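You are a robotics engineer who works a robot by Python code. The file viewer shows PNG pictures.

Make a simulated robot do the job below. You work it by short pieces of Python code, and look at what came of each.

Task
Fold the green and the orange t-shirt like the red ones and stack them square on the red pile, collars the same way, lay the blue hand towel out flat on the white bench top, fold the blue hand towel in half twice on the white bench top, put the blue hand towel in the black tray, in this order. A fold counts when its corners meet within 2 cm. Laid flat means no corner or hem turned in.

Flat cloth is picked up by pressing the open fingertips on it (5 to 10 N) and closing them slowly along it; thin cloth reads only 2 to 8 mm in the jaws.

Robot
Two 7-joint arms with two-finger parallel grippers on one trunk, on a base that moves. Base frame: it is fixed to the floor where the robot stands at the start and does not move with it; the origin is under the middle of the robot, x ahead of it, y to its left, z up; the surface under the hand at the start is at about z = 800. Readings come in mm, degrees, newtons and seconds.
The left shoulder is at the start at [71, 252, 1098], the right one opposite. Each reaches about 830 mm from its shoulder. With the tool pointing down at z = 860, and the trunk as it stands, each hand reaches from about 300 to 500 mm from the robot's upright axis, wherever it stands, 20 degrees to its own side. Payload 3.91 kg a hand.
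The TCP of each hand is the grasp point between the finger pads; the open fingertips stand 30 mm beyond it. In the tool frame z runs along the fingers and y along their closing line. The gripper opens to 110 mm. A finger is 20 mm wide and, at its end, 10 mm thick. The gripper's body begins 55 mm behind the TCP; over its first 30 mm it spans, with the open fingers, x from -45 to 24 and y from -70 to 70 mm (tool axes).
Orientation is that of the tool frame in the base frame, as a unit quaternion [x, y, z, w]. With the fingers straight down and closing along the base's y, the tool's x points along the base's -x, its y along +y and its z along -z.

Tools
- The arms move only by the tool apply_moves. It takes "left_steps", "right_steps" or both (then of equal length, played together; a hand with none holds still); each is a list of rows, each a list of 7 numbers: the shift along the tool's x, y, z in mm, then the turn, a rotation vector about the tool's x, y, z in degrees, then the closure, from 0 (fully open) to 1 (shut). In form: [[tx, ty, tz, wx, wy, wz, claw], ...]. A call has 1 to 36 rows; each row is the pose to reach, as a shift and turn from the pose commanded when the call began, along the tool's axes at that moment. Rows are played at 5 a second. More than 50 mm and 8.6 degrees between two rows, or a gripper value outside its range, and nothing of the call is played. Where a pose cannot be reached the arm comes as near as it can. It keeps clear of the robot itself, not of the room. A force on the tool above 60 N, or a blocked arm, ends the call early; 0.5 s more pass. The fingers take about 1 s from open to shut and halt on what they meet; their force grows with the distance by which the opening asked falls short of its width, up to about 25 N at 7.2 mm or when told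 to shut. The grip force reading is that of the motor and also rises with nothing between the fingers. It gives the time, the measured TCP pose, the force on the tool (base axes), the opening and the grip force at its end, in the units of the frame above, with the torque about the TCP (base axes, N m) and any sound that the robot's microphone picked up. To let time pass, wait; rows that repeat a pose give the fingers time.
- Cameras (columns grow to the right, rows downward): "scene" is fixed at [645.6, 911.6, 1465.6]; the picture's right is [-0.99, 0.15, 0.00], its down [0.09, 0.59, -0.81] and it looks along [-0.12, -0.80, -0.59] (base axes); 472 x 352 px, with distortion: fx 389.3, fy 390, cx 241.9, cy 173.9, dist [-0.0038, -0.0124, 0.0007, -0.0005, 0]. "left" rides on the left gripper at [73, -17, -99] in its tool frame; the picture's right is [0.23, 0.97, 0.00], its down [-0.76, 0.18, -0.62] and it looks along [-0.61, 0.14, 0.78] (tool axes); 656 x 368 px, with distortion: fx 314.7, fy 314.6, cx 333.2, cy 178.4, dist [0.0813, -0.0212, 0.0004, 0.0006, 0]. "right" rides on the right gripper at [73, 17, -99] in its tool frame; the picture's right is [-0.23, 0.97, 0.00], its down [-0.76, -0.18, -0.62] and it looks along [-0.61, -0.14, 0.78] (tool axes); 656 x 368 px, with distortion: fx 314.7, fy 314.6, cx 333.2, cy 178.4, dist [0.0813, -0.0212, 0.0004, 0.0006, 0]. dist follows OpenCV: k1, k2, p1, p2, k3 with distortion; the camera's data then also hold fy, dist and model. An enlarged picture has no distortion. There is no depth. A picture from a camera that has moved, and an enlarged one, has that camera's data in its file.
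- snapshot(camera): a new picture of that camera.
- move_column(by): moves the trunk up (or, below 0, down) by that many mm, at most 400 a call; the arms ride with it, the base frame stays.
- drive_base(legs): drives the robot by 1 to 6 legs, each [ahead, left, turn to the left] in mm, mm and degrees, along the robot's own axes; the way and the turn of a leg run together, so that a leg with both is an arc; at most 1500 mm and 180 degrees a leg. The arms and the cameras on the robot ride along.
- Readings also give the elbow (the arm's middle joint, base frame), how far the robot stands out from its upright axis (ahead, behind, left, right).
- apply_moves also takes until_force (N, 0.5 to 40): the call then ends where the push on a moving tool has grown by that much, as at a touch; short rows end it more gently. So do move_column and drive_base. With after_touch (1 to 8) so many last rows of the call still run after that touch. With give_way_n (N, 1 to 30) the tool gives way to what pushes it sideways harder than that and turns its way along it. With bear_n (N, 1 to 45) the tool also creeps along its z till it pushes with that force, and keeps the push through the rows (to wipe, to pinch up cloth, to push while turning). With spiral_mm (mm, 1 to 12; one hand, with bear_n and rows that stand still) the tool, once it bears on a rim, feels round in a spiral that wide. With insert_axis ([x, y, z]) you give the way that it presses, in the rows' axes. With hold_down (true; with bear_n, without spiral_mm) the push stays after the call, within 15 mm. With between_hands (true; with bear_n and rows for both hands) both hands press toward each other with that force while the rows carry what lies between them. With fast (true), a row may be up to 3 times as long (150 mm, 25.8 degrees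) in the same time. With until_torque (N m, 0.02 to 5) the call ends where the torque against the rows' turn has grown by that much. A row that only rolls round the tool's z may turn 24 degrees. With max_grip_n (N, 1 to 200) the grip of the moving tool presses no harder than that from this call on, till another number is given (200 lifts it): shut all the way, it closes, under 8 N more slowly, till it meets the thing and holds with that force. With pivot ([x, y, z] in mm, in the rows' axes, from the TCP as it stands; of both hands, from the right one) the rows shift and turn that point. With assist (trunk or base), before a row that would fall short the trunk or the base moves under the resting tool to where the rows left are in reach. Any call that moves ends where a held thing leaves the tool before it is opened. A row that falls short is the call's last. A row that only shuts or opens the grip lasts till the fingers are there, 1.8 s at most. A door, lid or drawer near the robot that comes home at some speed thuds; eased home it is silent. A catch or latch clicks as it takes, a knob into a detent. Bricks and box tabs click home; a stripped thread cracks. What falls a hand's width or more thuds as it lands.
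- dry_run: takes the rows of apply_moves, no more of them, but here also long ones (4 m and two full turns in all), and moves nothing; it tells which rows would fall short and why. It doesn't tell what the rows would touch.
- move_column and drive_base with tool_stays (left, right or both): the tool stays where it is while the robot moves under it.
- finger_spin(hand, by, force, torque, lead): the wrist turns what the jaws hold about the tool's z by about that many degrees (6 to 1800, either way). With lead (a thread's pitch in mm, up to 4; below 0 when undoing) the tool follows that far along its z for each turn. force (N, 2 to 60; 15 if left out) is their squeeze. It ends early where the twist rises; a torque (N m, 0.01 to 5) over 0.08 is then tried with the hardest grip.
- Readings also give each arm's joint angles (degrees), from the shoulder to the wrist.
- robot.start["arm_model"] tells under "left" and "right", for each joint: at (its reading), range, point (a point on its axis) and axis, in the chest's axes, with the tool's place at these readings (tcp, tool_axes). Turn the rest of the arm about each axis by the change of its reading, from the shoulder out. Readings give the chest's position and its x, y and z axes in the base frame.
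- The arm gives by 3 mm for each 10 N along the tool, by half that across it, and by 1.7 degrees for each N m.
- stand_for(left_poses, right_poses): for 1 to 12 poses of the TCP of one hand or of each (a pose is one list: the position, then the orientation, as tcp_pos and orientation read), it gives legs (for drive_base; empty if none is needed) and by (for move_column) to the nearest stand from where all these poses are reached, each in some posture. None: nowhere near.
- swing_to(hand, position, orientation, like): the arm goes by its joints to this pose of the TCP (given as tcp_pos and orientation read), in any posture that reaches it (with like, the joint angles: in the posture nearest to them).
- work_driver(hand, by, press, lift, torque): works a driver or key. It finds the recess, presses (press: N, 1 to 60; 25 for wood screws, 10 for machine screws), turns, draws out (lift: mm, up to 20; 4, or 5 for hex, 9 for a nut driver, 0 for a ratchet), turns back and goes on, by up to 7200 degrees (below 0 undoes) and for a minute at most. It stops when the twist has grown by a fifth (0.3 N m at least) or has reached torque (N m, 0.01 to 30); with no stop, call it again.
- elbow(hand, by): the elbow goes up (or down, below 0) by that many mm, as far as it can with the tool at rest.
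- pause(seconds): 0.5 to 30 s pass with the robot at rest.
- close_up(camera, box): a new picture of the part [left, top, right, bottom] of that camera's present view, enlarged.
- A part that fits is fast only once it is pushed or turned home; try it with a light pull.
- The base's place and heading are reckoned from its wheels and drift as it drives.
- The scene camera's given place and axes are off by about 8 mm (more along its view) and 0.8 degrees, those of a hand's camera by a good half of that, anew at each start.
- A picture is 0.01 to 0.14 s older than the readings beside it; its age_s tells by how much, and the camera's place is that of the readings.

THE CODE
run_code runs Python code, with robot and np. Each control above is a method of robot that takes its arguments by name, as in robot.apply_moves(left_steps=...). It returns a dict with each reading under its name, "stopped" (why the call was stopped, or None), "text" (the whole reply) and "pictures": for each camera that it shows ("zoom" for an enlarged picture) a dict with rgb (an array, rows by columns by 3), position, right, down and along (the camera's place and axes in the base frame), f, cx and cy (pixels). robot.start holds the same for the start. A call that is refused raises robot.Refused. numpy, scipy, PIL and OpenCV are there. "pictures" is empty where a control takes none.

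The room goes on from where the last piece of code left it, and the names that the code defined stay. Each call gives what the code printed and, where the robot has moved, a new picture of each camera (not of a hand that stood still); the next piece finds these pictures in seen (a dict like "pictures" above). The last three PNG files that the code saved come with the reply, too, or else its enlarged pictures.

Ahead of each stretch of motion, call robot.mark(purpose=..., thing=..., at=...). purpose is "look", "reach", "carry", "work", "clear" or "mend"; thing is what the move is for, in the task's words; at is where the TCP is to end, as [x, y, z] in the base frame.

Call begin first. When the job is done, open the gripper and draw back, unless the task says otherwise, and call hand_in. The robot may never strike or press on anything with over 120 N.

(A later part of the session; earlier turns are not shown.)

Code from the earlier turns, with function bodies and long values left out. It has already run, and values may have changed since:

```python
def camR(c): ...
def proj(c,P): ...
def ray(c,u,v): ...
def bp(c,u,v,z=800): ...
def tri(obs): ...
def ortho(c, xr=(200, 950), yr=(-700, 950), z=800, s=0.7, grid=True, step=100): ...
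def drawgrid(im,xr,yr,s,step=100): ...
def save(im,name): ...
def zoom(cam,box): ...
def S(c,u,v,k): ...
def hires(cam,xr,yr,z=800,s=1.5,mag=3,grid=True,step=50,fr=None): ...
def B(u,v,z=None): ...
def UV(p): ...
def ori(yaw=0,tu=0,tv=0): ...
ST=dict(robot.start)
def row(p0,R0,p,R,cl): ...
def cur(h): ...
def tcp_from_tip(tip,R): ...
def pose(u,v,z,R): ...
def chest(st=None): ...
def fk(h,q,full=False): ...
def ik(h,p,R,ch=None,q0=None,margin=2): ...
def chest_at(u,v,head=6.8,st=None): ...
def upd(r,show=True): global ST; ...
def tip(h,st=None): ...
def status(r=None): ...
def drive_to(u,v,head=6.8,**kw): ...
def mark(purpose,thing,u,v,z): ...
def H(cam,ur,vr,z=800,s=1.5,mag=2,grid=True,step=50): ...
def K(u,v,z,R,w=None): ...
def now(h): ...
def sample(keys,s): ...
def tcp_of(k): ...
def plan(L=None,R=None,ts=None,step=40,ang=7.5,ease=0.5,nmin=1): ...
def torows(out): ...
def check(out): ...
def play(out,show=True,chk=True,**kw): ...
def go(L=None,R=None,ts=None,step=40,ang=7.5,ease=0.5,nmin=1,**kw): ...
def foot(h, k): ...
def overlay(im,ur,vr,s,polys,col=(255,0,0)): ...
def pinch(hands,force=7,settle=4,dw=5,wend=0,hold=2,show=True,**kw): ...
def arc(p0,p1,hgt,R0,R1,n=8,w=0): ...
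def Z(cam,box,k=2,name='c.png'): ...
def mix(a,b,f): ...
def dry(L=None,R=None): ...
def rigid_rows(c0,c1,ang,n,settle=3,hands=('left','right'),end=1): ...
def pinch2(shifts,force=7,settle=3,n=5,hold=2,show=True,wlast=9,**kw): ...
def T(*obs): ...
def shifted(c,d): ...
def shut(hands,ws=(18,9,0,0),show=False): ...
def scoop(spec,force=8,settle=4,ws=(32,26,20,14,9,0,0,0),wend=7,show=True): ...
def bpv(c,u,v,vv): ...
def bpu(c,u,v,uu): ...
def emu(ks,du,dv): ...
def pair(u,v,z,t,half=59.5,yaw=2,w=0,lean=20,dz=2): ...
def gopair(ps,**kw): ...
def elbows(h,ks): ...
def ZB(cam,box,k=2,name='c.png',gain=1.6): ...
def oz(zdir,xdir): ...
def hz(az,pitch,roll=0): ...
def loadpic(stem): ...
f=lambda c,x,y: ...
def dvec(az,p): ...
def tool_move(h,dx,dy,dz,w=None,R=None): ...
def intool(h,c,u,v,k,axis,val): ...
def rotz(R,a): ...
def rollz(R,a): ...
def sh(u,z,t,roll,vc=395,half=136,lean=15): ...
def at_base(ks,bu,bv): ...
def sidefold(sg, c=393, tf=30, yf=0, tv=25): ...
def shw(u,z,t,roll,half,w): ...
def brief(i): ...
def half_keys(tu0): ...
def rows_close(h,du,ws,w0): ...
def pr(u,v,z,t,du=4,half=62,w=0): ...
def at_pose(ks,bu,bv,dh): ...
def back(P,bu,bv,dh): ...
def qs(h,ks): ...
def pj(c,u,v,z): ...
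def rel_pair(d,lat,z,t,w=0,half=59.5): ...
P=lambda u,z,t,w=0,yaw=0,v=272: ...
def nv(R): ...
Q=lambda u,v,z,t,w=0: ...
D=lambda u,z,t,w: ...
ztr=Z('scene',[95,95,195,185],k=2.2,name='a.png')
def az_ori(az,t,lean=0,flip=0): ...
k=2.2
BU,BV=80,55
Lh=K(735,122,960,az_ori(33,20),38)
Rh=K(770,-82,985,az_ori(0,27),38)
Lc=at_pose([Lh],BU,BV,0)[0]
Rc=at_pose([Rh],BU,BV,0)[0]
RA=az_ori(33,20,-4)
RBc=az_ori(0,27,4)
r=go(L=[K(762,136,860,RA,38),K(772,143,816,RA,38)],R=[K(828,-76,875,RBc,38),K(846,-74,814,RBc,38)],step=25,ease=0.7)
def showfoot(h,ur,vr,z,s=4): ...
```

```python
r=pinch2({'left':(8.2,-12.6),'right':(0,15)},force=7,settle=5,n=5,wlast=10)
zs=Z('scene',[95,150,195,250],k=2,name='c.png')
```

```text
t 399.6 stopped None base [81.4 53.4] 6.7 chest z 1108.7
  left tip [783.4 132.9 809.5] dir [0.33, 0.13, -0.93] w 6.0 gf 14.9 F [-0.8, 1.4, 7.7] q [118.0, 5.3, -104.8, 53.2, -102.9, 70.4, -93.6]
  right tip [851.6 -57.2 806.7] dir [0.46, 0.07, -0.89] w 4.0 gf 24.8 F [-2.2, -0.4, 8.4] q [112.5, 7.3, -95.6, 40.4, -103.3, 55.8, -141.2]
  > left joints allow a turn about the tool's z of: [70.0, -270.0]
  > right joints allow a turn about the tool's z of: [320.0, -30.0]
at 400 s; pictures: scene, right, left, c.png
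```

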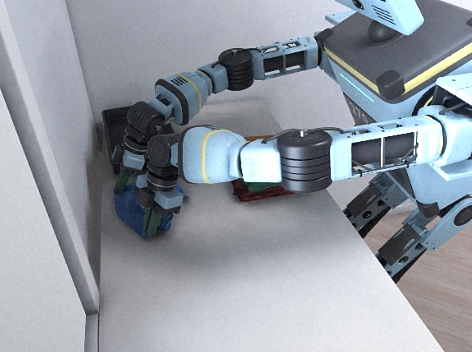

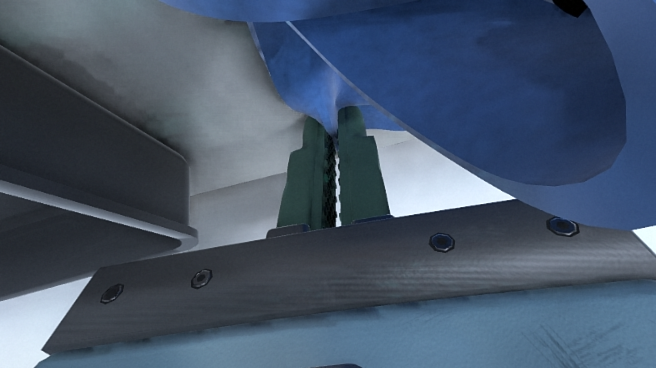

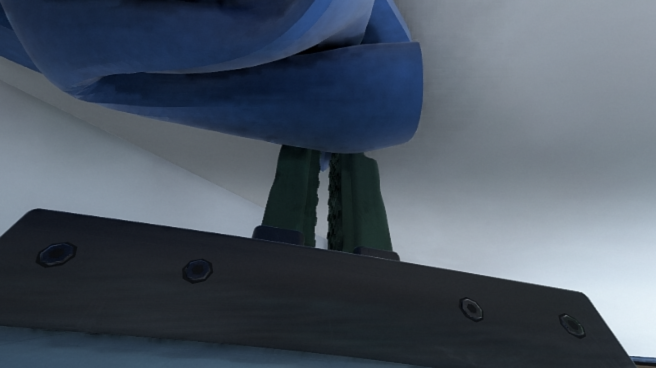

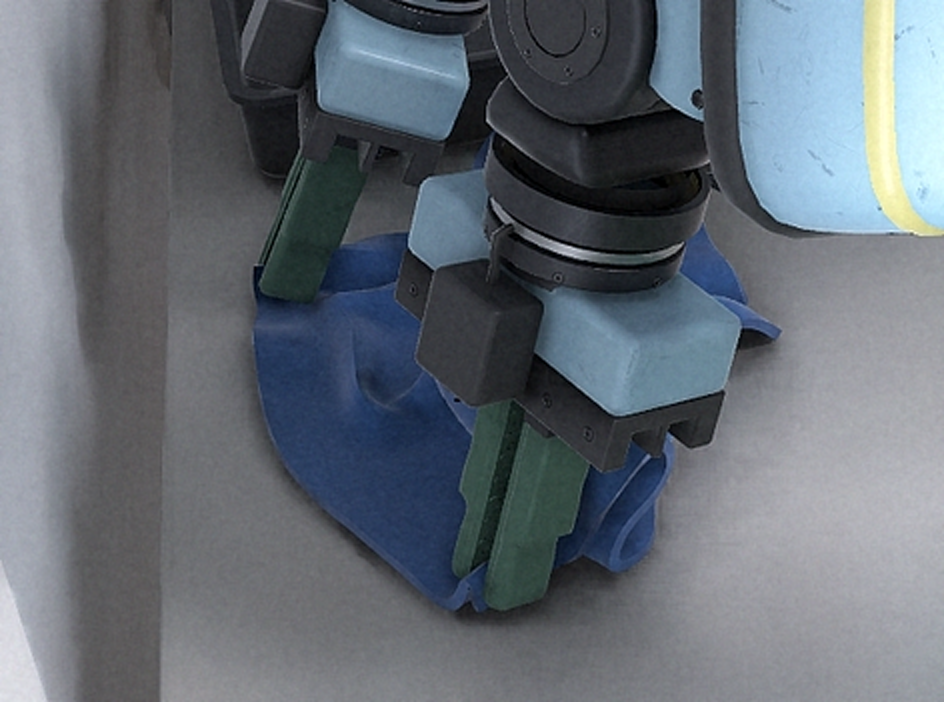

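```python
mark('carry','blue hand towel',710,45,1320)
def tp(u,v,z,t,half=107,lean=12,w=0,yaw=0):
    a=np.radians(yaw)
    return (K(u-half*np.sin(a),v+half*np.cos(a),z+2.5,rotz(ori(0,t,-lean),yaw),w),K(u+half*np.sin(a),v-half*np.cos(a),z,rotz(ori(0,t,lean),yaw),w))
ps=[(K(784,134,850,az_ori(26,23,-6),0),K(842,-60,848,az_ori(3,29,6),0)),tp(785,42,960,35,105,10,yaw=7),tp(750,45,1130,48,107,12),tp(715,48,1320,60,107,12)]
r=gopair(ps,step=36,ease=0.7)
zs=Z('scene',[60,0,280,250],k=2,name='c.png')
```

```text
t 404.3 stopped None base [81.4 53.4] 6.7 chest z 1108.0
  left tip [ 719.9  154.  1318.8] dir [0.86, -0.17, -0.49] w 4.4 gf 25.2 F [0.0, -0.6, -0.3] q [154.4, 27.6, -80.4, 85.0, -106.9, 77.0, -119.0]
  right tip [ 717.3  -58.7 1315.7] dir [0.86, 0.17, -0.48] w 4.0 gf 24.9 F [-0.4, -0.2, -0.6] q [153.7, 28.9, -79.7, 86.6, -107.2, 77.1, -119.0]
  > left joints allow a turn about the tool's z of: [50.0, -320.0]
  > right joints allow a turn about the tool's z of: [320.0, -50.0]
at 404 s; pictures: scene, right, left, c.png
```

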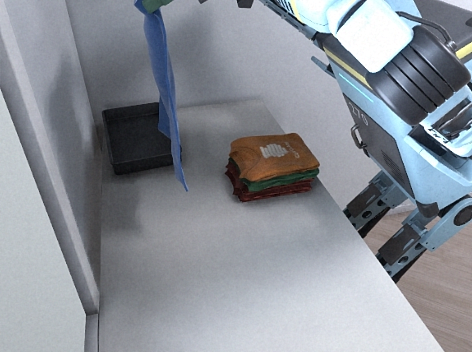

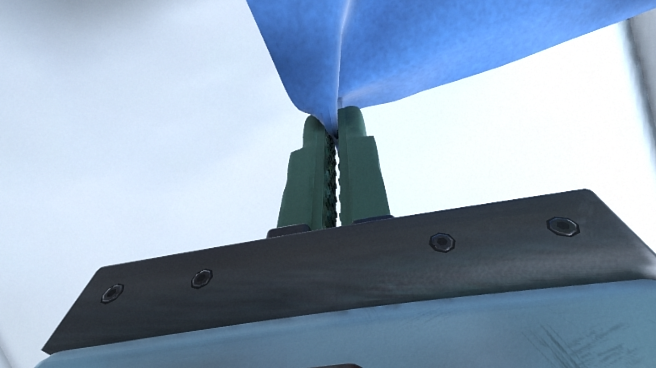

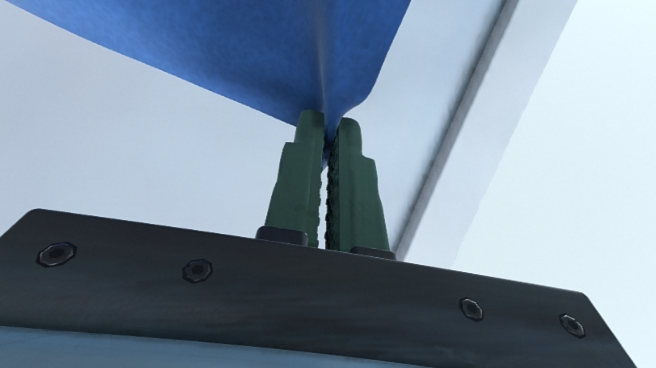

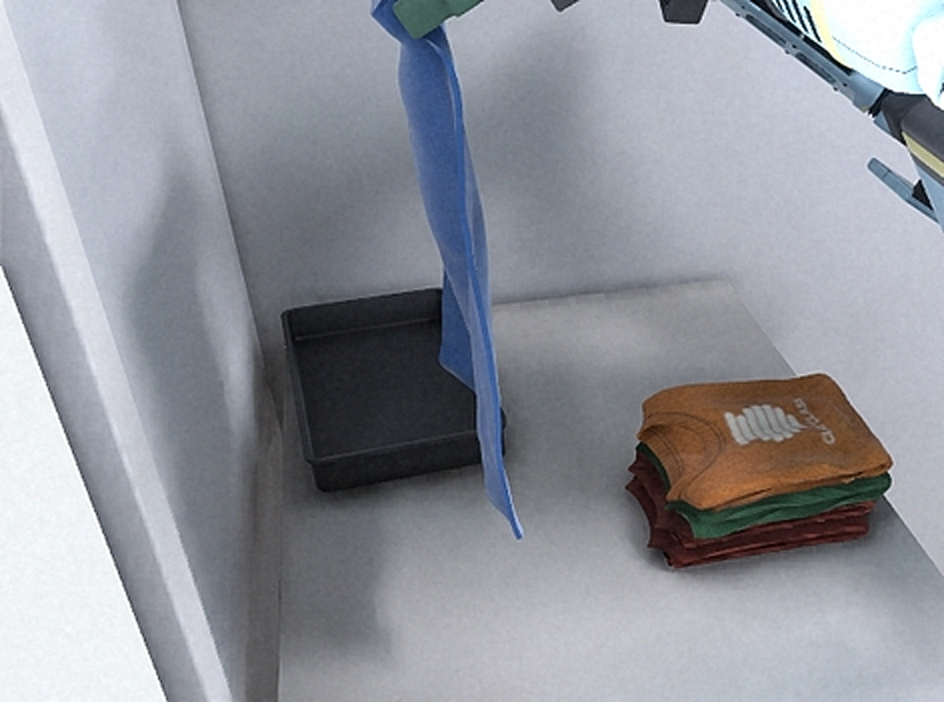

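```python
for n,px,vs in (('left bottom',(520,538),(170,180,190,200)),('right bottom',(441,362),(-100,-90,-80,-70))):
    print(n,[bpv(*S(zs,*px,2),v).round() for v in vs])
zl=Z('left',[250,40,420,190],k=1.3,name='a.png'); zr=Z('right',[250,40,420,190],k=1.3,name='b.png')
```

```text
left bottom [array([692., 170., 942.]), array([693., 180., 950.]), array([694., 190., 958.]), array([695., 200., 966.])]
right bottom [array([ 725., -100.,  952.]), array([725., -90., 958.]), array([725., -80., 963.]), array([726., -70., 969.])]
at 407 s; pictures: a.png, b.png
```

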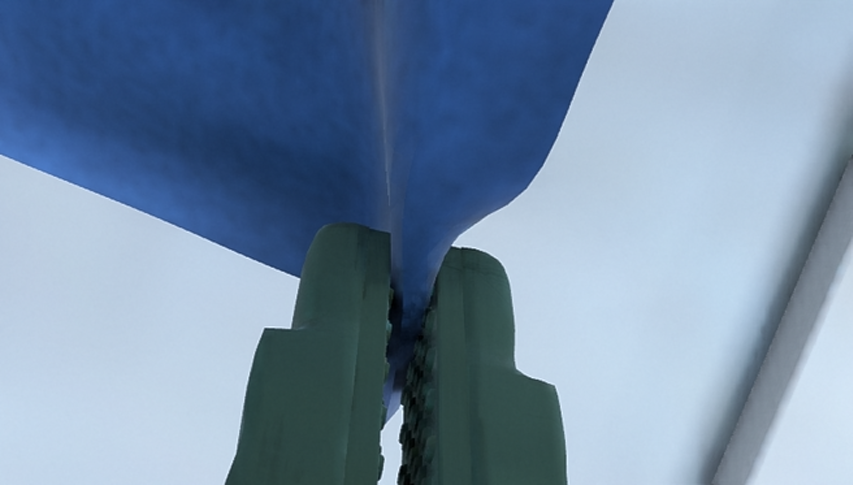

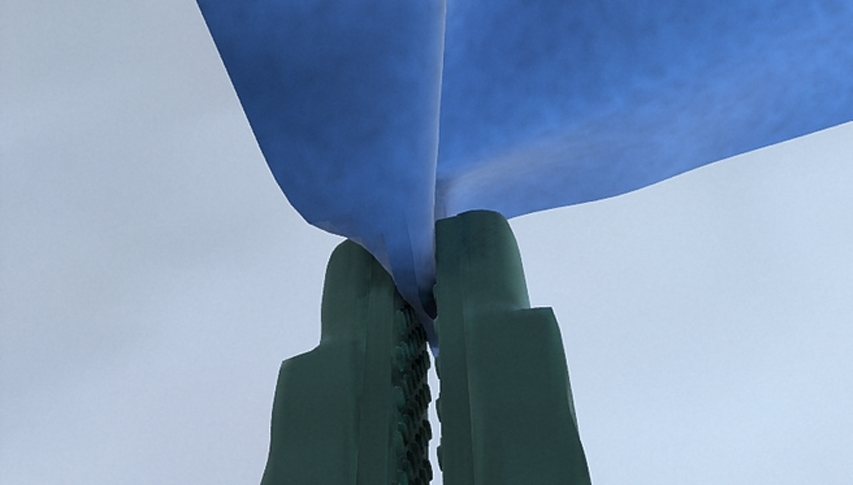

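```python
mark('carry','blue hand towel',715,320,815)
r=drive_to(-65,320,6.8)
TV=320
lay=[tp(345,TV,1180,30),tp(352,TV,1150,28),tp(400,TV,1128,28),tp(500,TV,1032,30),tp(600,TV,937,30),tp(670,TV,866,30),tp(714,TV,816,30,108,4)]
print(dry([p[0] for p in lay],[p[1] for p in lay])); print(qs('left',[p[0] for p in lay]))
r=gopair([tp(450,TV,1270,45),tp(355,TV,1200,32)],step=26,ease=0.9)
zs=Z('scene',[230,60,470,330],k=2,name='c.png')
```

```text
leg [-146.6  266.4    0.1]
t 410.2 stopped None base [-64.7 317.7] 6.9 chest z 1108.2
  left tip [ 571.2  427.4 1318.8] dir [0.86, -0.17, -0.49] w 4.4 gf 24.7 F [0.1, -0.4, -0.2] q [154.4, 27.6, -80.4, 85.0, -106.9, 77.0, -119.0]
  right tip [ 569.   215.3 1315.7] dir [0.86, 0.18, -0.49] w 4.0 gf 24.9 F [-0.2, 0.1, -0.3] q [153.7, 28.9, -79.7, 86.6, -107.2, 77.2, -119.0]
left hand would fall short: row 1, 2 (row 1: the arm would meet the robot's body; short by 95.0 mm and 11.0 degrees; another posture of the arm reaches the last pose; with assist the robot looks for a place from which the rows are in reach)
right hand would fall short: row 1, 2, 3 (row 1: the arm would meet the robot's body; short by 114.0 mm and 14.0 degrees; another posture of the arm reaches the last pose; with assist the robot looks for a place from which the rows are in reach)
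[[ 161.   40.  -81.  120.  -73.   88.  -94.]
 [ 158.   41.  -82.  122.  -75.   86.  -94.]
 [ 151.   40.  -83.  118.  -82.   85.  -98.]
 [ 136.   37.  -89.  109.  -99.   76. -105.]
 [ 124.   30.  -91.   89. -107.   66. -117.]
 [ 116.   21.  -92.   66. -107.   57. -130.]
 [ 112.    7.  -91.   41. -109.   56. -141.]]
NOT PLAYED: left hand would fall short: row 8, 9, 10, 11, 12, 13, 14 (row 8: the arm would meet the robot's body; short by 11.0 mm and 1.0 degrees; the last pose is in reach with the trunk moved by 50.0 mm; with assist the robot looks for a place from which the rows are in reach)
right hand would fall short: row 8, 9, 10, 11, 12, 13, 14 (row 8: the arm would meet the robot's body; short by 25.0 mm and 3.0 degrees; the last pose is in reach with the trunk moved by 50.0 mm; with assist the robot looks for a place from which the rows are in reach)
at 410 s; pictures: scene, right, left, c.png
```

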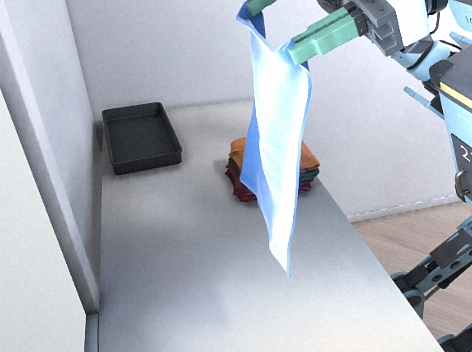

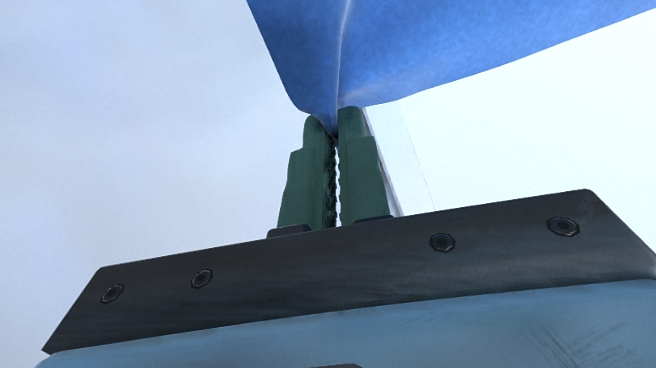

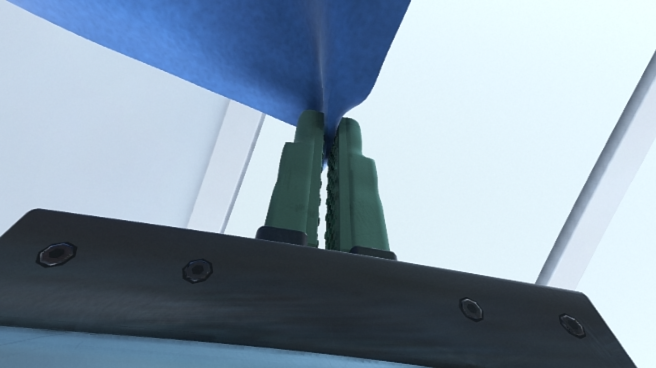

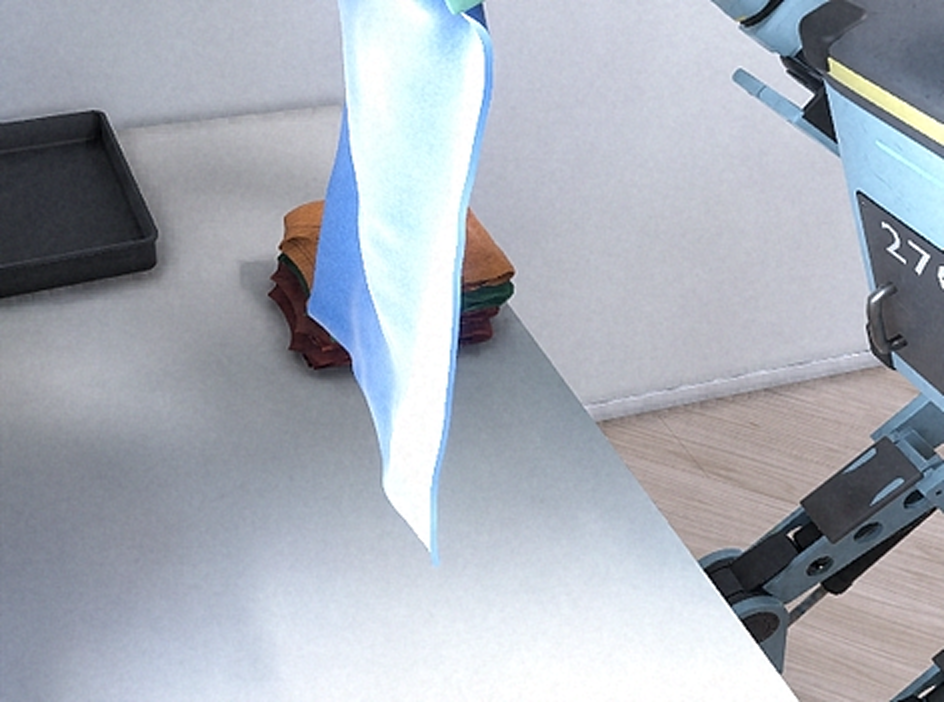

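```python
for t,ln,u in ((10,12,345),(10,25,345),(20,25,345),(20,32,345),(0,20,345),(15,25,365),(25,35,350)):
    ps=[tp(470,TV,1265,42,107,18),tp(u+20,TV,1205,t+5,107,ln),tp(u,TV,1180,t,107,ln),tp(u+7,TV,1150,t,107,ln),tp(u+55,TV,1128,t+4,107,ln)]
    out=plan([p[0] for p in ps],[p[1] for p in ps],step=40)
    print(t,ln,u,check(out)[:330].replace('\n',' | '))
```

```text
10 12 345 every row is in reach
10 25 345 every row is in reach
20 25 345 every row is in reach
20 32 345 every row is in reach
0 20 345 every row is in reach
15 25 365 every row is in reach
25 35 350 every row is in reach
at 413 s; pictures: scene
```

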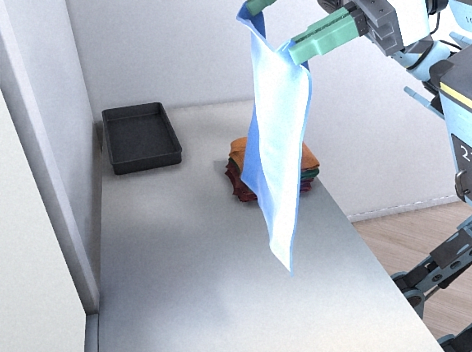

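```python
r=gopair([tp(470,TV,1265,42,107,18),tp(385,TV,1210,25,107,24),tp(356,TV,1185,19,107,25)],step=22,ease=0.9)
zs=Z('scene',[290,150,470,310],k=2,name='c.png')
save(H('left',(270,520),(250,520),z=830,s=2.5,mag=2,step=25),'a.png')
save(H('right',(270,520),(120,390),z=830,s=2.5,mag=2,step=25),'b.png')
```

```text
t 416.4 stopped None base [-64.7 317.9] 6.9 chest z 1108.5
  left tip [ 356.4  426.5 1187. ] dir [0.31, -0.41, -0.86] w 4.4 gf 25.0 F [-0.1, -0.3, -0.4] q [146.9, 43.0, -68.7, 113.8, -67.7, 88.0, -99.9]
  right tip [ 356.2  213.5 1184.3] dir [0.32, 0.42, -0.85] w 4.0 gf 25.1 F [-0.2, 0.2, -0.5] q [146.1, 44.5, -68.0, 114.8, -67.8, 87.9, -100.2]
  > left joints allow a turn about the tool's z of: [70.0, -280.0]
  > right joints allow a turn about the tool's z of: [280.0, -70.0]
at 417 s; pictures: scene, right, left, c.png, a.png, b.png
```

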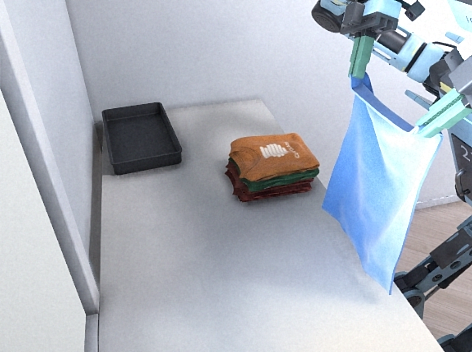

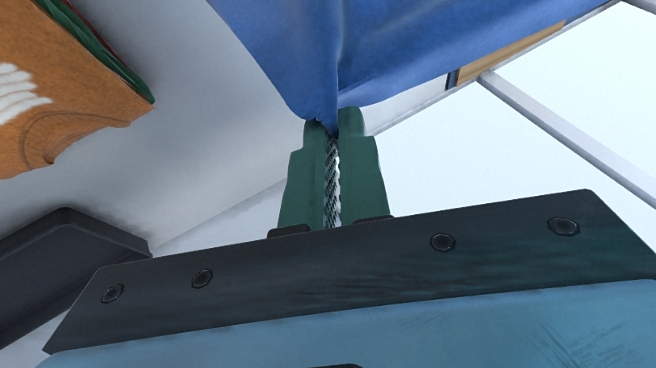

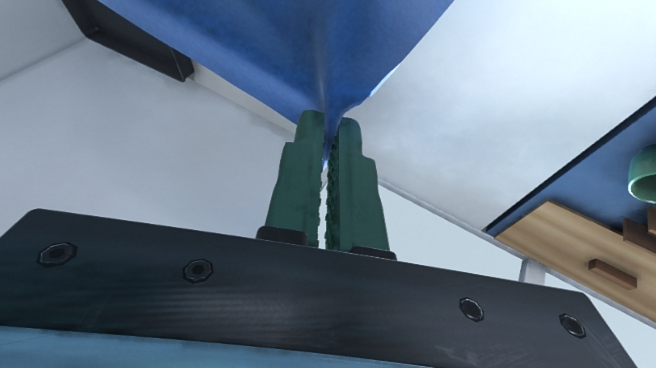

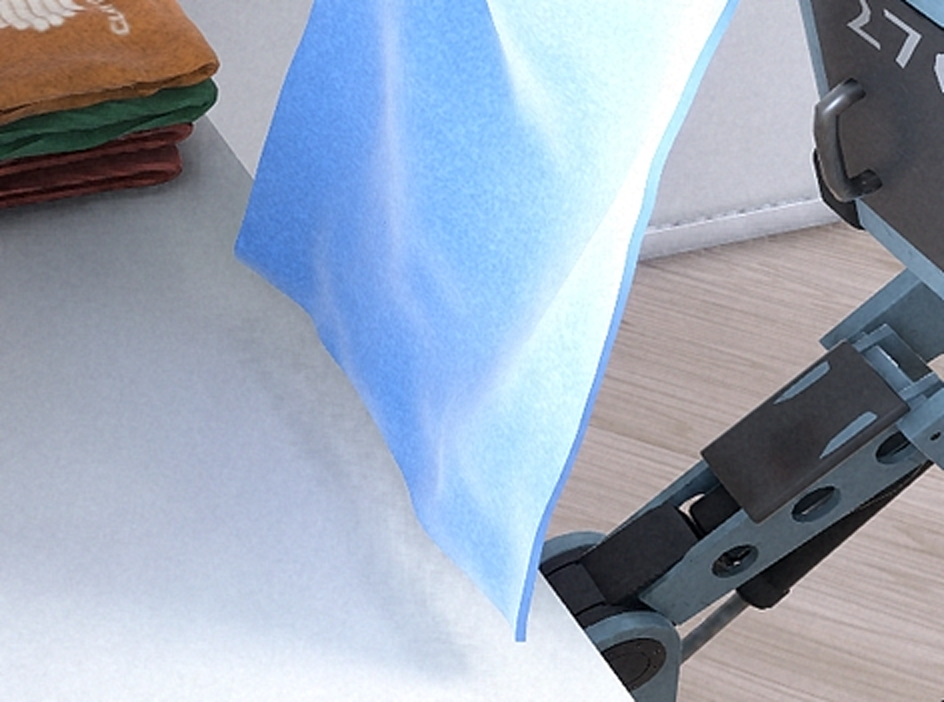

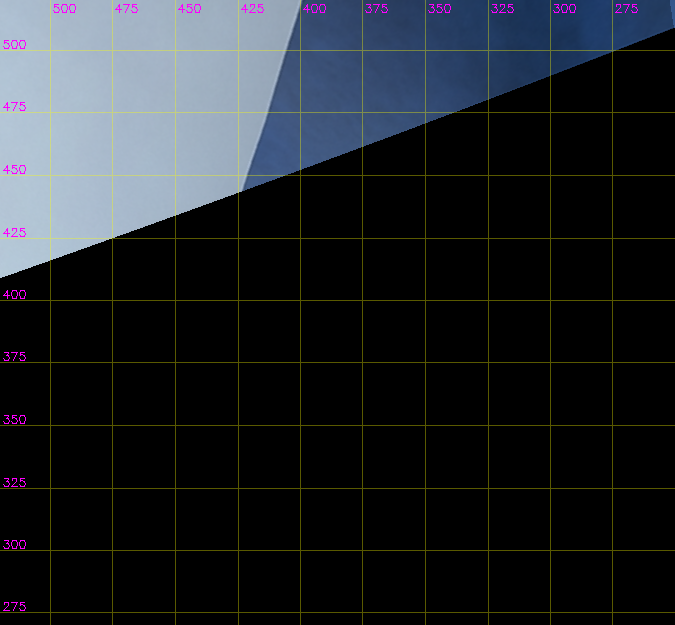

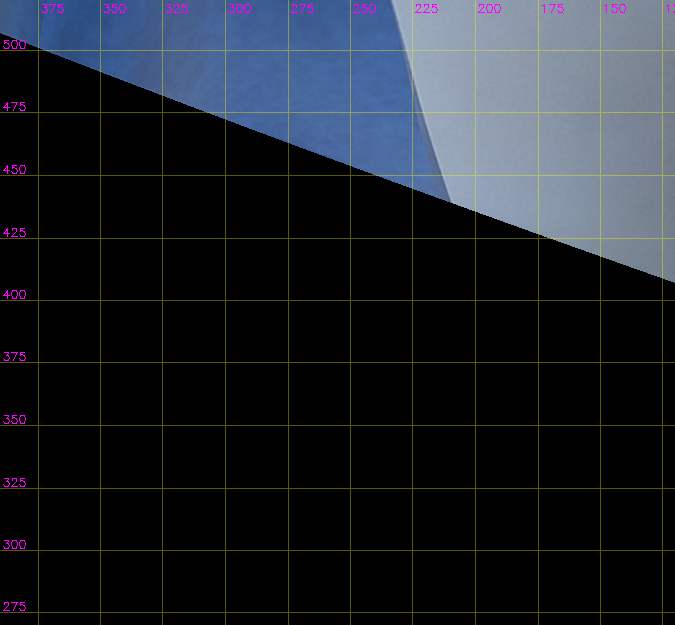

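```python
for n,px,vs in (('left bottom',(520,640),(445,455,465)),('mid',(420,520),(385,395)),('right bottom',(236,252),(175,185,195))):
    print(n,[bpv(*S(zs,*px,2),v).round() for v in vs])
```

```text
left bottom [array([345., 445., 817.]), array([355., 455., 834.]), array([366., 465., 851.])]
mid [array([365., 385., 836.]), array([374., 395., 850.])]
right bottom [array([360., 175., 824.]), array([366., 185., 834.]), array([372., 195., 844.])]
at 417 s; pictures: none, as the robot has not moved
```

```python
mark('work','blue hand towel',716,320,814)
lay=[tp(361,TV,1158,19,107,25),tp(378,TV,1141,20,107,25),tp(415,TV,1117,23,107,24),tp(503,TV,1032,28,107,19),tp(602,TV,936,30,107,14),tp(672,TV,865,31,107.5,9),tp(716,TV,815,31,108,4)]
r=gopair(lay,step=24,ease=0.7)
print(ST['left_force'],ST['right_force'])
save(H('scene',(290,800),(130,520),z=803,s=1.8,mag=3),'c.png')
```

```text
t 423.8 stopped None base [-64.7 317.9] 6.9 chest z 1109.1
  left tip [716.9 426.3 818.6] dir [0.52, -0.07, -0.85] w 4.4 gf 24.2 F [0.0, -0.5, 0.2] q [112.2, 7.0, -93.2, 40.6, -108.3, 53.9, -139.4]
  right tip [716.3 211.8 815.4] dir [0.52, 0.07, -0.85] w 4.0 gf 24.8 F [-0.4, 0.0, 0.1] q [111.9, 8.8, -93.2, 42.4, -108.7, 53.7, -139.2]
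  > left joints allow a turn about the tool's z of: [30.0, -320.0]
  > right joints allow a turn about the tool's z of: [320.0, -30.0]
[0.0, -0.5, 0.2] [-0.4, 0.0, 0.1]
at 424 s; pictures: scene, right, left, c.png
```

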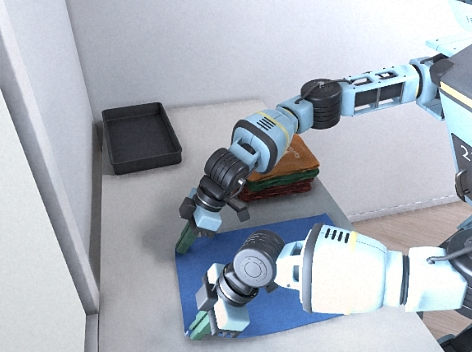

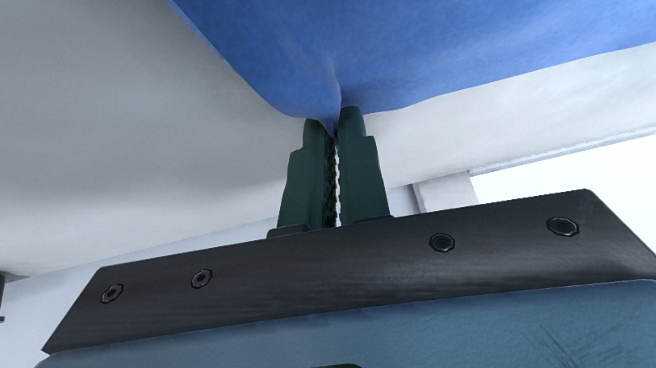

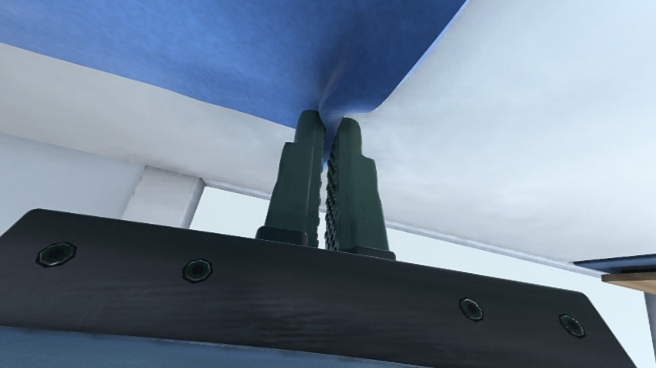

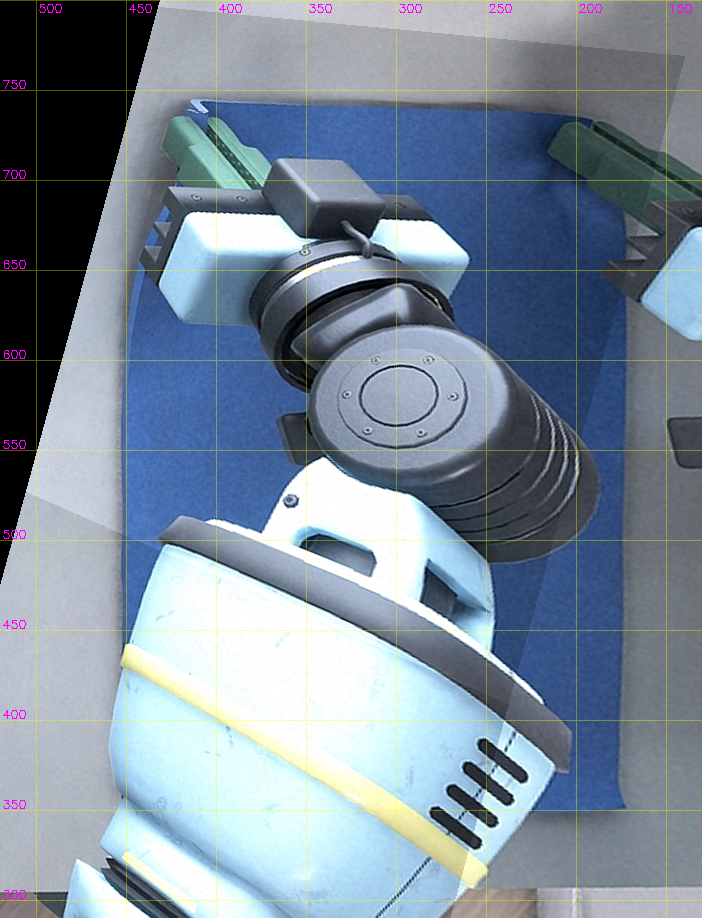

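```python
mark('clear','blue hand towel',640,300,930)
def rel(h,sg):
    p,R,_=now(h); ks=[]
    for dv,dz,w in ((0.5,-3,0),(4,-3,12),(10,-3,24),(16,-2,36),(17,2,38),(17,12,38),(16,30,38)):
        ks.append((p+[0,sg*dv,dz],R,w))
    return ks
r=play({'left':rel('left',1),'right':rel('right',-1)},show=False)
r=go(L=[K(700,430,880,ori(0,28,-3),38),K(660,340,950,ori(0,24,0),38)],R=[K(680,192,880,ori(0,26,3),38),K(430,150,965,ori(0,4,0),38)],ease=0.7)
save(H('scene',(290,800),(130,520),z=803,s=1.8,mag=3),'c.png')
```

```text
t 428.3 stopped None base [-64.7 317.9] 6.9 chest z 1109.1
  left tip [659.  340.6 949.5] dir [0.41, 0.0, -0.91] w 36.4 gf 0.0 F [0.2, -0.2, 0.2] q [125.5, -0.9, -91.3, 45.2, -102.7, 76.4, -132.4]
  right tip [429.5 150.3 965.6] dir [0.08, -0.0, -1.0] w 36.4 gf 0.1 F [0.1, 0.3, 0.0] q [130.1, 40.6, -88.0, 108.2, -83.9, 94.2, -112.0]
  > left joints allow a turn about the tool's z of: [40.0, -310.0]
  > right joints allow a turn about the tool's z of: [300.0, -60.0]
at 428 s; pictures: scene, right, left, c.png
```

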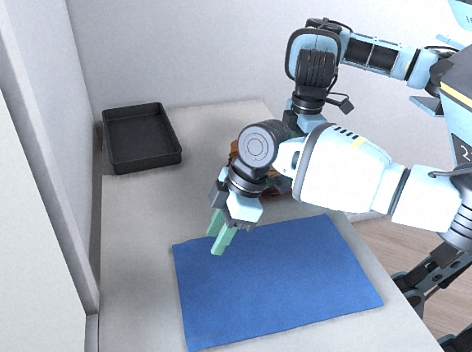

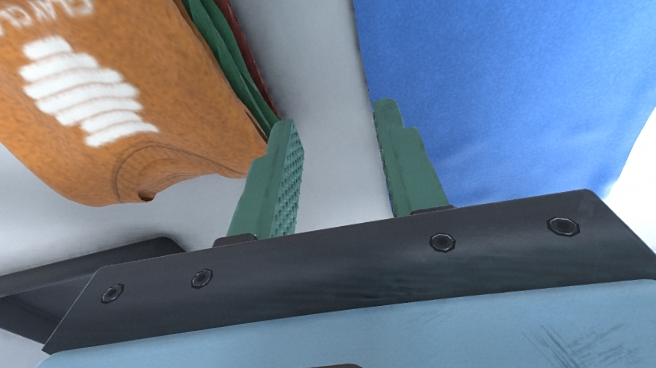

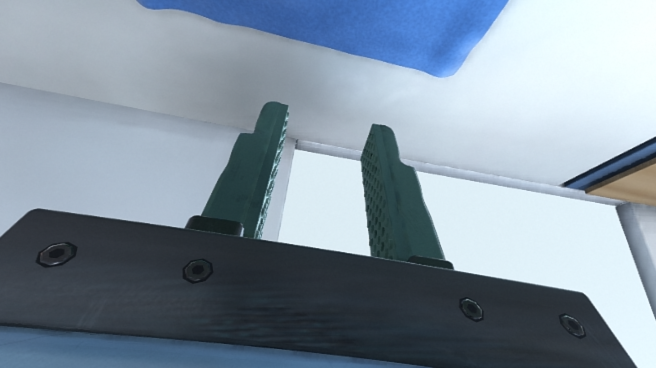

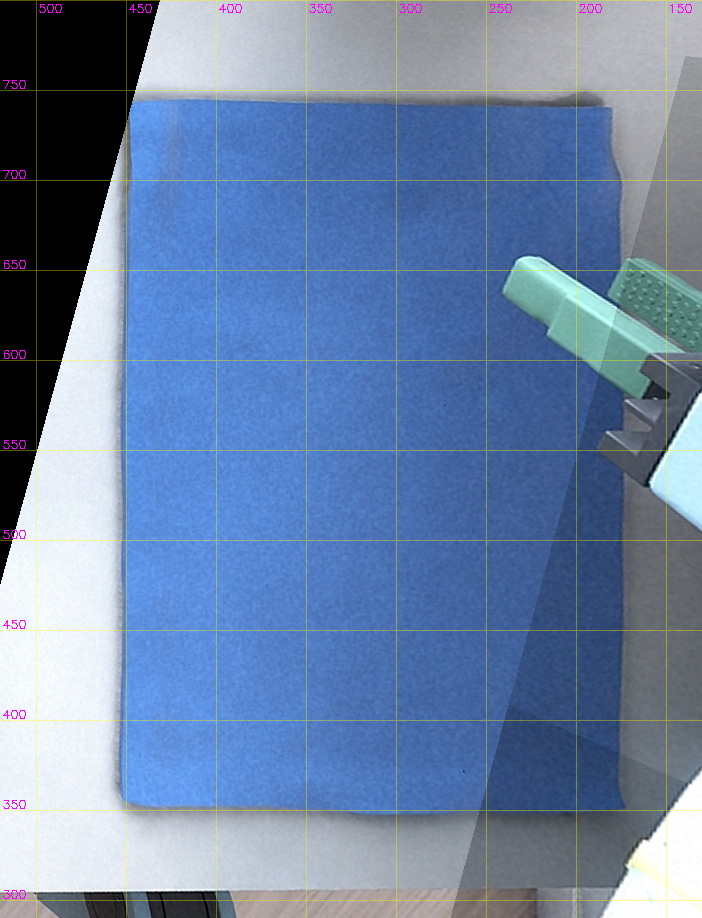

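```python
a=zoom('scene',[162,232,210,268])['rgb']; b=zoom('scene',[170,316,218,352])['rgb']; c=zoom('scene',[305,198,353,234])['rgb']; d=zoom('scene',[352,284,400,320])['rgb']
save(np.vstack([np.hstack([a,c]),np.hstack([b,d])]),'a.png')
save(H('left',(660,790),(140,490),z=806,s=3,mag=2,step=25),'b.png')
```

```text
at 428 s; pictures: a.png, b.png
```

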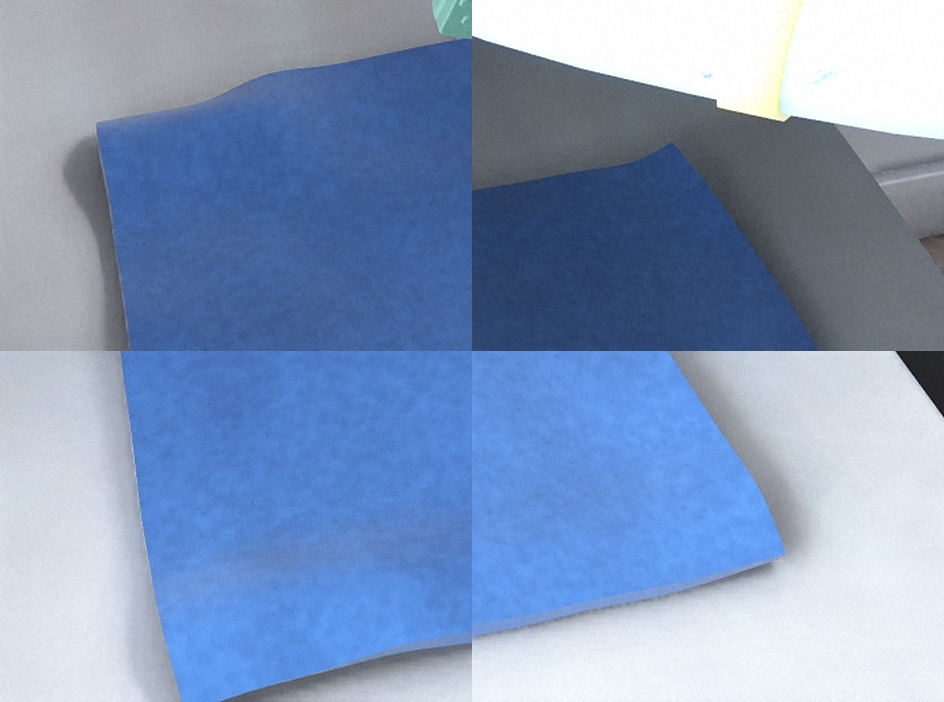

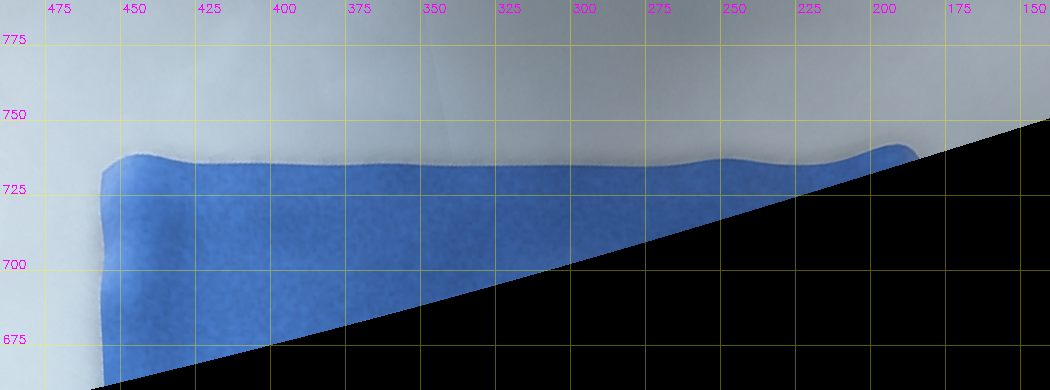

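```python
def foldkeys(tf,tn,tvn=-20,tvf=-25):
    Lk=[K(721,191,809,ori(0,tf,4),38),K(721,313,900,ori(0,tf,-10),0),K(721,421,815,ori(0,tf,tvf),0),K(721,462,830,ori(0,tf,tvf),16)]
    Rk=[K(359,191,803,ori(0,tn,4),38),K(359,313,900,ori(0,tn,-8),0),K(359,421,812,ori(0,tn,tvn),0),K(359,462,828,ori(0,tn,tvn*0.4),16)]
    return Lk,Rk
res=[]
for tf,tn in ((30,0),(30,-10)):
  Lk,Rk=foldkeys(tf,tn)
  for dh in (0,-10,-20):
    for bu in (-10,20,50):
        for bv in (320,360,400,440,480):
            L=at_pose(Lk,bu,bv,dh); R=at_pose(Rk,bu,bv,dh)
            m=[];e=0
            for h,ks in (('left',L),('right',R)):
                q=ST[h+'_joint angles']
                for k in ks:
                    q,e1,e2=ik(h,tcp_of(k),k[1],None,q,margin=0.1); e=max(e,e1); m.append(min((q[3]-25)/2,144-q[3],q[1]+23,115-abs(q[5]),172-abs(q[6])))
            res.append((round(min(m)-e,1),tf,tn,dh,bu,bv,np.round(m)))
res.sort(key=lambda a:-a[0])
for a in res[:12]: print(a)
```

```text
(np.float64(2.9), 30, 0, -10, 50, 360, array([ 6., 30., 35., 37.,  9., 19.,  3.,  4.]))
(np.float64(2.3), 30, -10, -10, 50, 360, array([ 6., 30., 35., 37., 17., 24.,  2.,  4.]))
(np.float64(0.1), 30, 0, -20, 20, 400, array([ 4., 30., 36., 37., 23., 25.,  0.,  1.]))
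(np.float64(0.1), 30, 0, -20, 50, 400, array([11., 33., 40., 37., 17., 27.,  0.,  1.]))
(np.float64(0.1), 30, -10, -20, 50, 400, array([11., 33., 40., 37., 25., 21.,  0.,  1.]))
(np.float64(-1.0), 30, -10, -20, 20, 400, array([ 4., 30., 36., 37., 31., 20.,  0.,  0.]))
(np.float64(-1.3), 30, 0, -20, 50, 440, array([-1., 30., 38., 39., 17., 20.,  7.,  8.]))
(np.float64(-1.3), 30, -10, -20, 50, 440, array([-1., 30., 38., 39., 25., 18.,  7.,  8.]))
(np.float64(-8.3), 30, 0, 0, 50, 320, array([ 0., 25., 30., 31.,  3., 14.,  6.,  7.]))
(np.float64(-8.3), 30, -10, 0, 50, 320, array([ 0., 25., 30., 31., 10., 18.,  7.,  8.]))
(np.float64(-8.4), 30, 0, -10, 20, 360, array([-4., 26., 31., 33., 15., 21.,  3.,  4.]))
(np.float64(-8.4), 30, -10, -10, 20, 360, array([-4., 26., 31., 33., 23., 23.,  2.,  4.]))
at 428 s; pictures: none, as the robot has not moved
```

```python
Lk,Rk=foldkeys(30,-5,-15)
print(dry(at_pose(Lk,55,365,-10),at_pose(Rk,55,365,-10)))
mark('reach','blue hand towel',715,195,840)
r=drive_to(55,365,6.8-10)
r=go(L=[K(712,196,845,ori(0,30,2),38)],R=[K(400,175,935,ori(0,-2,2),38)],ease=0.8)
save(H('left',(680,780),(130,290),z=806,s=5,mag=2,step=25),'b.png')
zl=Z('left',[220,0,440,150],k=1.5,name='a.png')
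```

```text
every row is in reach
leg [115.4  57.3 -10.1]
t 429.9 stopped None base [ 49.6 369.5] -2.7 chest z 1108.7
  left tip [769.2 264.  949.2] dir [0.41, -0.07, -0.91] w 36.4 gf 0.0 F [0.1, 0.0, -0.2] q [125.5, -1.1, -91.3, 44.9, -102.7, 76.4, -132.6]
  right tip [510.9 115.8 965. ] dir [0.07, -0.01, -1.0] w 36.4 gf 0.1 F [-0.1, 0.0, 0.0] q [130.1, 40.5, -88.0, 108.1, -83.9, 94.2, -112.1]
t 431.5 stopped None base [ 50.  369.7] -2.7 chest z 1109.7
  left tip [711.4 196.1 845.5] dir [0.5, 0.03, -0.86] w 36.4 gf 0.1 F [0.2, -0.2, 0.0] q [117.5, -11.0, -100.7, 48.4, -114.9, 73.2, -104.5]
  right tip [399.3 174.8 935.1] dir [-0.04, 0.03, -1.0] w 36.4 gf 0.1 F [0.1, 0.1, -0.2] q [127.3, 40.3, -87.4, 127.2, -78.5, 91.0, -102.1]
  > left joints allow a turn about the tool's z of: [70.0, -290.0]
  > right joints allow a turn about the tool's z of: [290.0, -70.0]
at 431 s; pictures: scene, right, left, b.png, a.png
```

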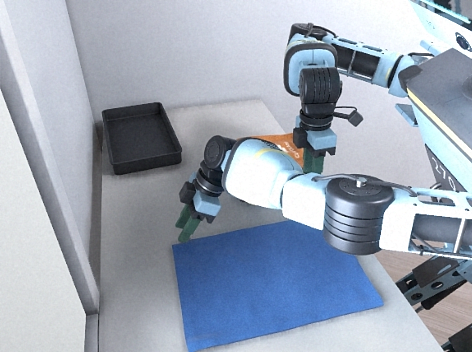

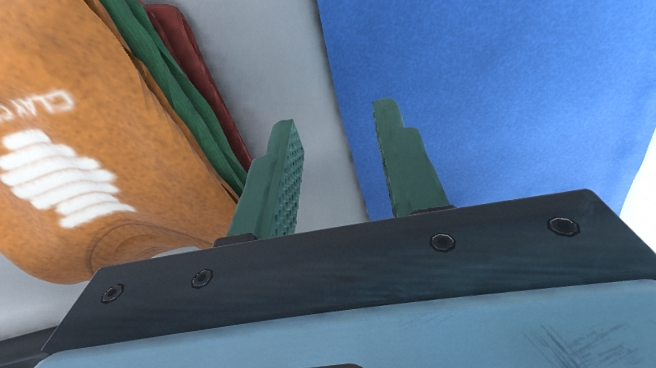

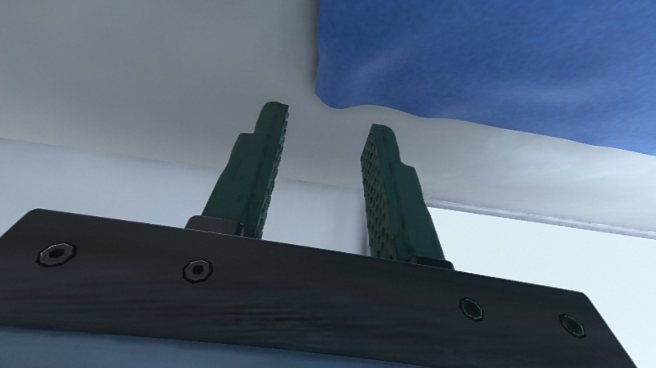

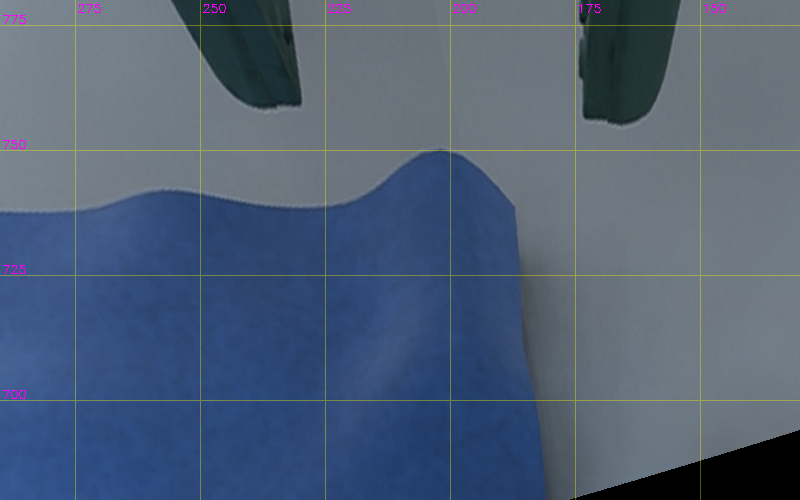

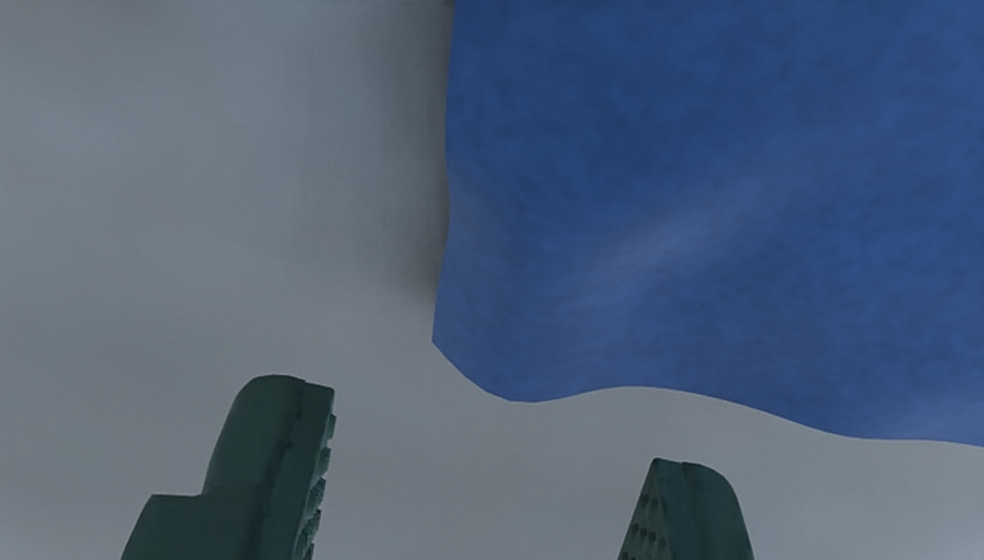

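```python
mark('work','blue hand towel',731,229,812)
Rs=ori(0,24,0)
r=go(L=[K(728,231,826,Rs,46),K(731,230,813,Rs,46)],R=[K(380,186,905,ori(0,-4,3),38),K(366,192,880,ori(0,-5,4),38)],step=14,show=False)
p,R,_=now('left')
r=play({'left':[(p,R,46)]*3+[(p+[0,-2,0],R,46),(p+[0,-4,0],R,46)]},bear_n=3,chk=False)
mark('reach','blue hand towel',720,197,845)
r=go(L=[K(724,222,832,ori(0,25,1),44),K(712,200,848,ori(0,30,3),38)],R=[K(362,194,865,ori(0,-5,4),38),K(360,195,848,ori(0,-5,4),38)],step=14)
save(H('left',(680,780),(130,290),z=806,s=5,mag=2,step=25),'b.png')
save(H('right',(310,430),(130,290),z=804,s=5,mag=2,step=25),'a.png')
save(H('scene',(290,800),(130,520),z=803,s=1.8,mag=3),'c.png')
```

```text
t 434.7 stopped None base [ 50.  369.7] -2.7 chest z 1109.7
  left tip [732.2 226.8 811.6] dir [0.41, 0.01, -0.91] w 46.4 gf 0.0 F [-0.1, 0.7, 3.0] q [113.9, -8.7, -98.6, 41.7, -110.4, 69.9, -113.7]
  right tip [365.9 192.1 880.1] dir [-0.08, 0.07, -0.99] w 36.4 gf 0.1 F [-0.1, 0.0, -0.1] q [120.2, 40.1, -90.7, 132.5, -84.7, 85.9, -97.6]
  > left joints allow a turn about the tool's z of: [60.0, -300.0]
t 436.4 stopped None base [ 50.  369.7] -2.7 chest z 1108.4
  left tip [711.7 199.4 847.7] dir [0.49, 0.05, -0.87] w 39.2 gf 0.1 F [0.2, -0.1, -0.2] q [118.1, -11.3, -100.8, 47.7, -114.0, 74.3, -105.5]
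  right tip [360.5 195.3 847.6] dir [-0.09, 0.07, -0.99] w 36.4 gf 0.0 F [-0.2, -0.2, 0.0] q [117.8, 39.2, -94.6, 132.9, -89.8, 83.4, -96.2]
  > left joints allow a turn about the tool's z of: [60.0, -290.0]
  > right joints allow a turn about the tool's z of: [270.0, -70.0]
at 436 s; pictures: scene, right, left, b.png, a.png, c.png
```

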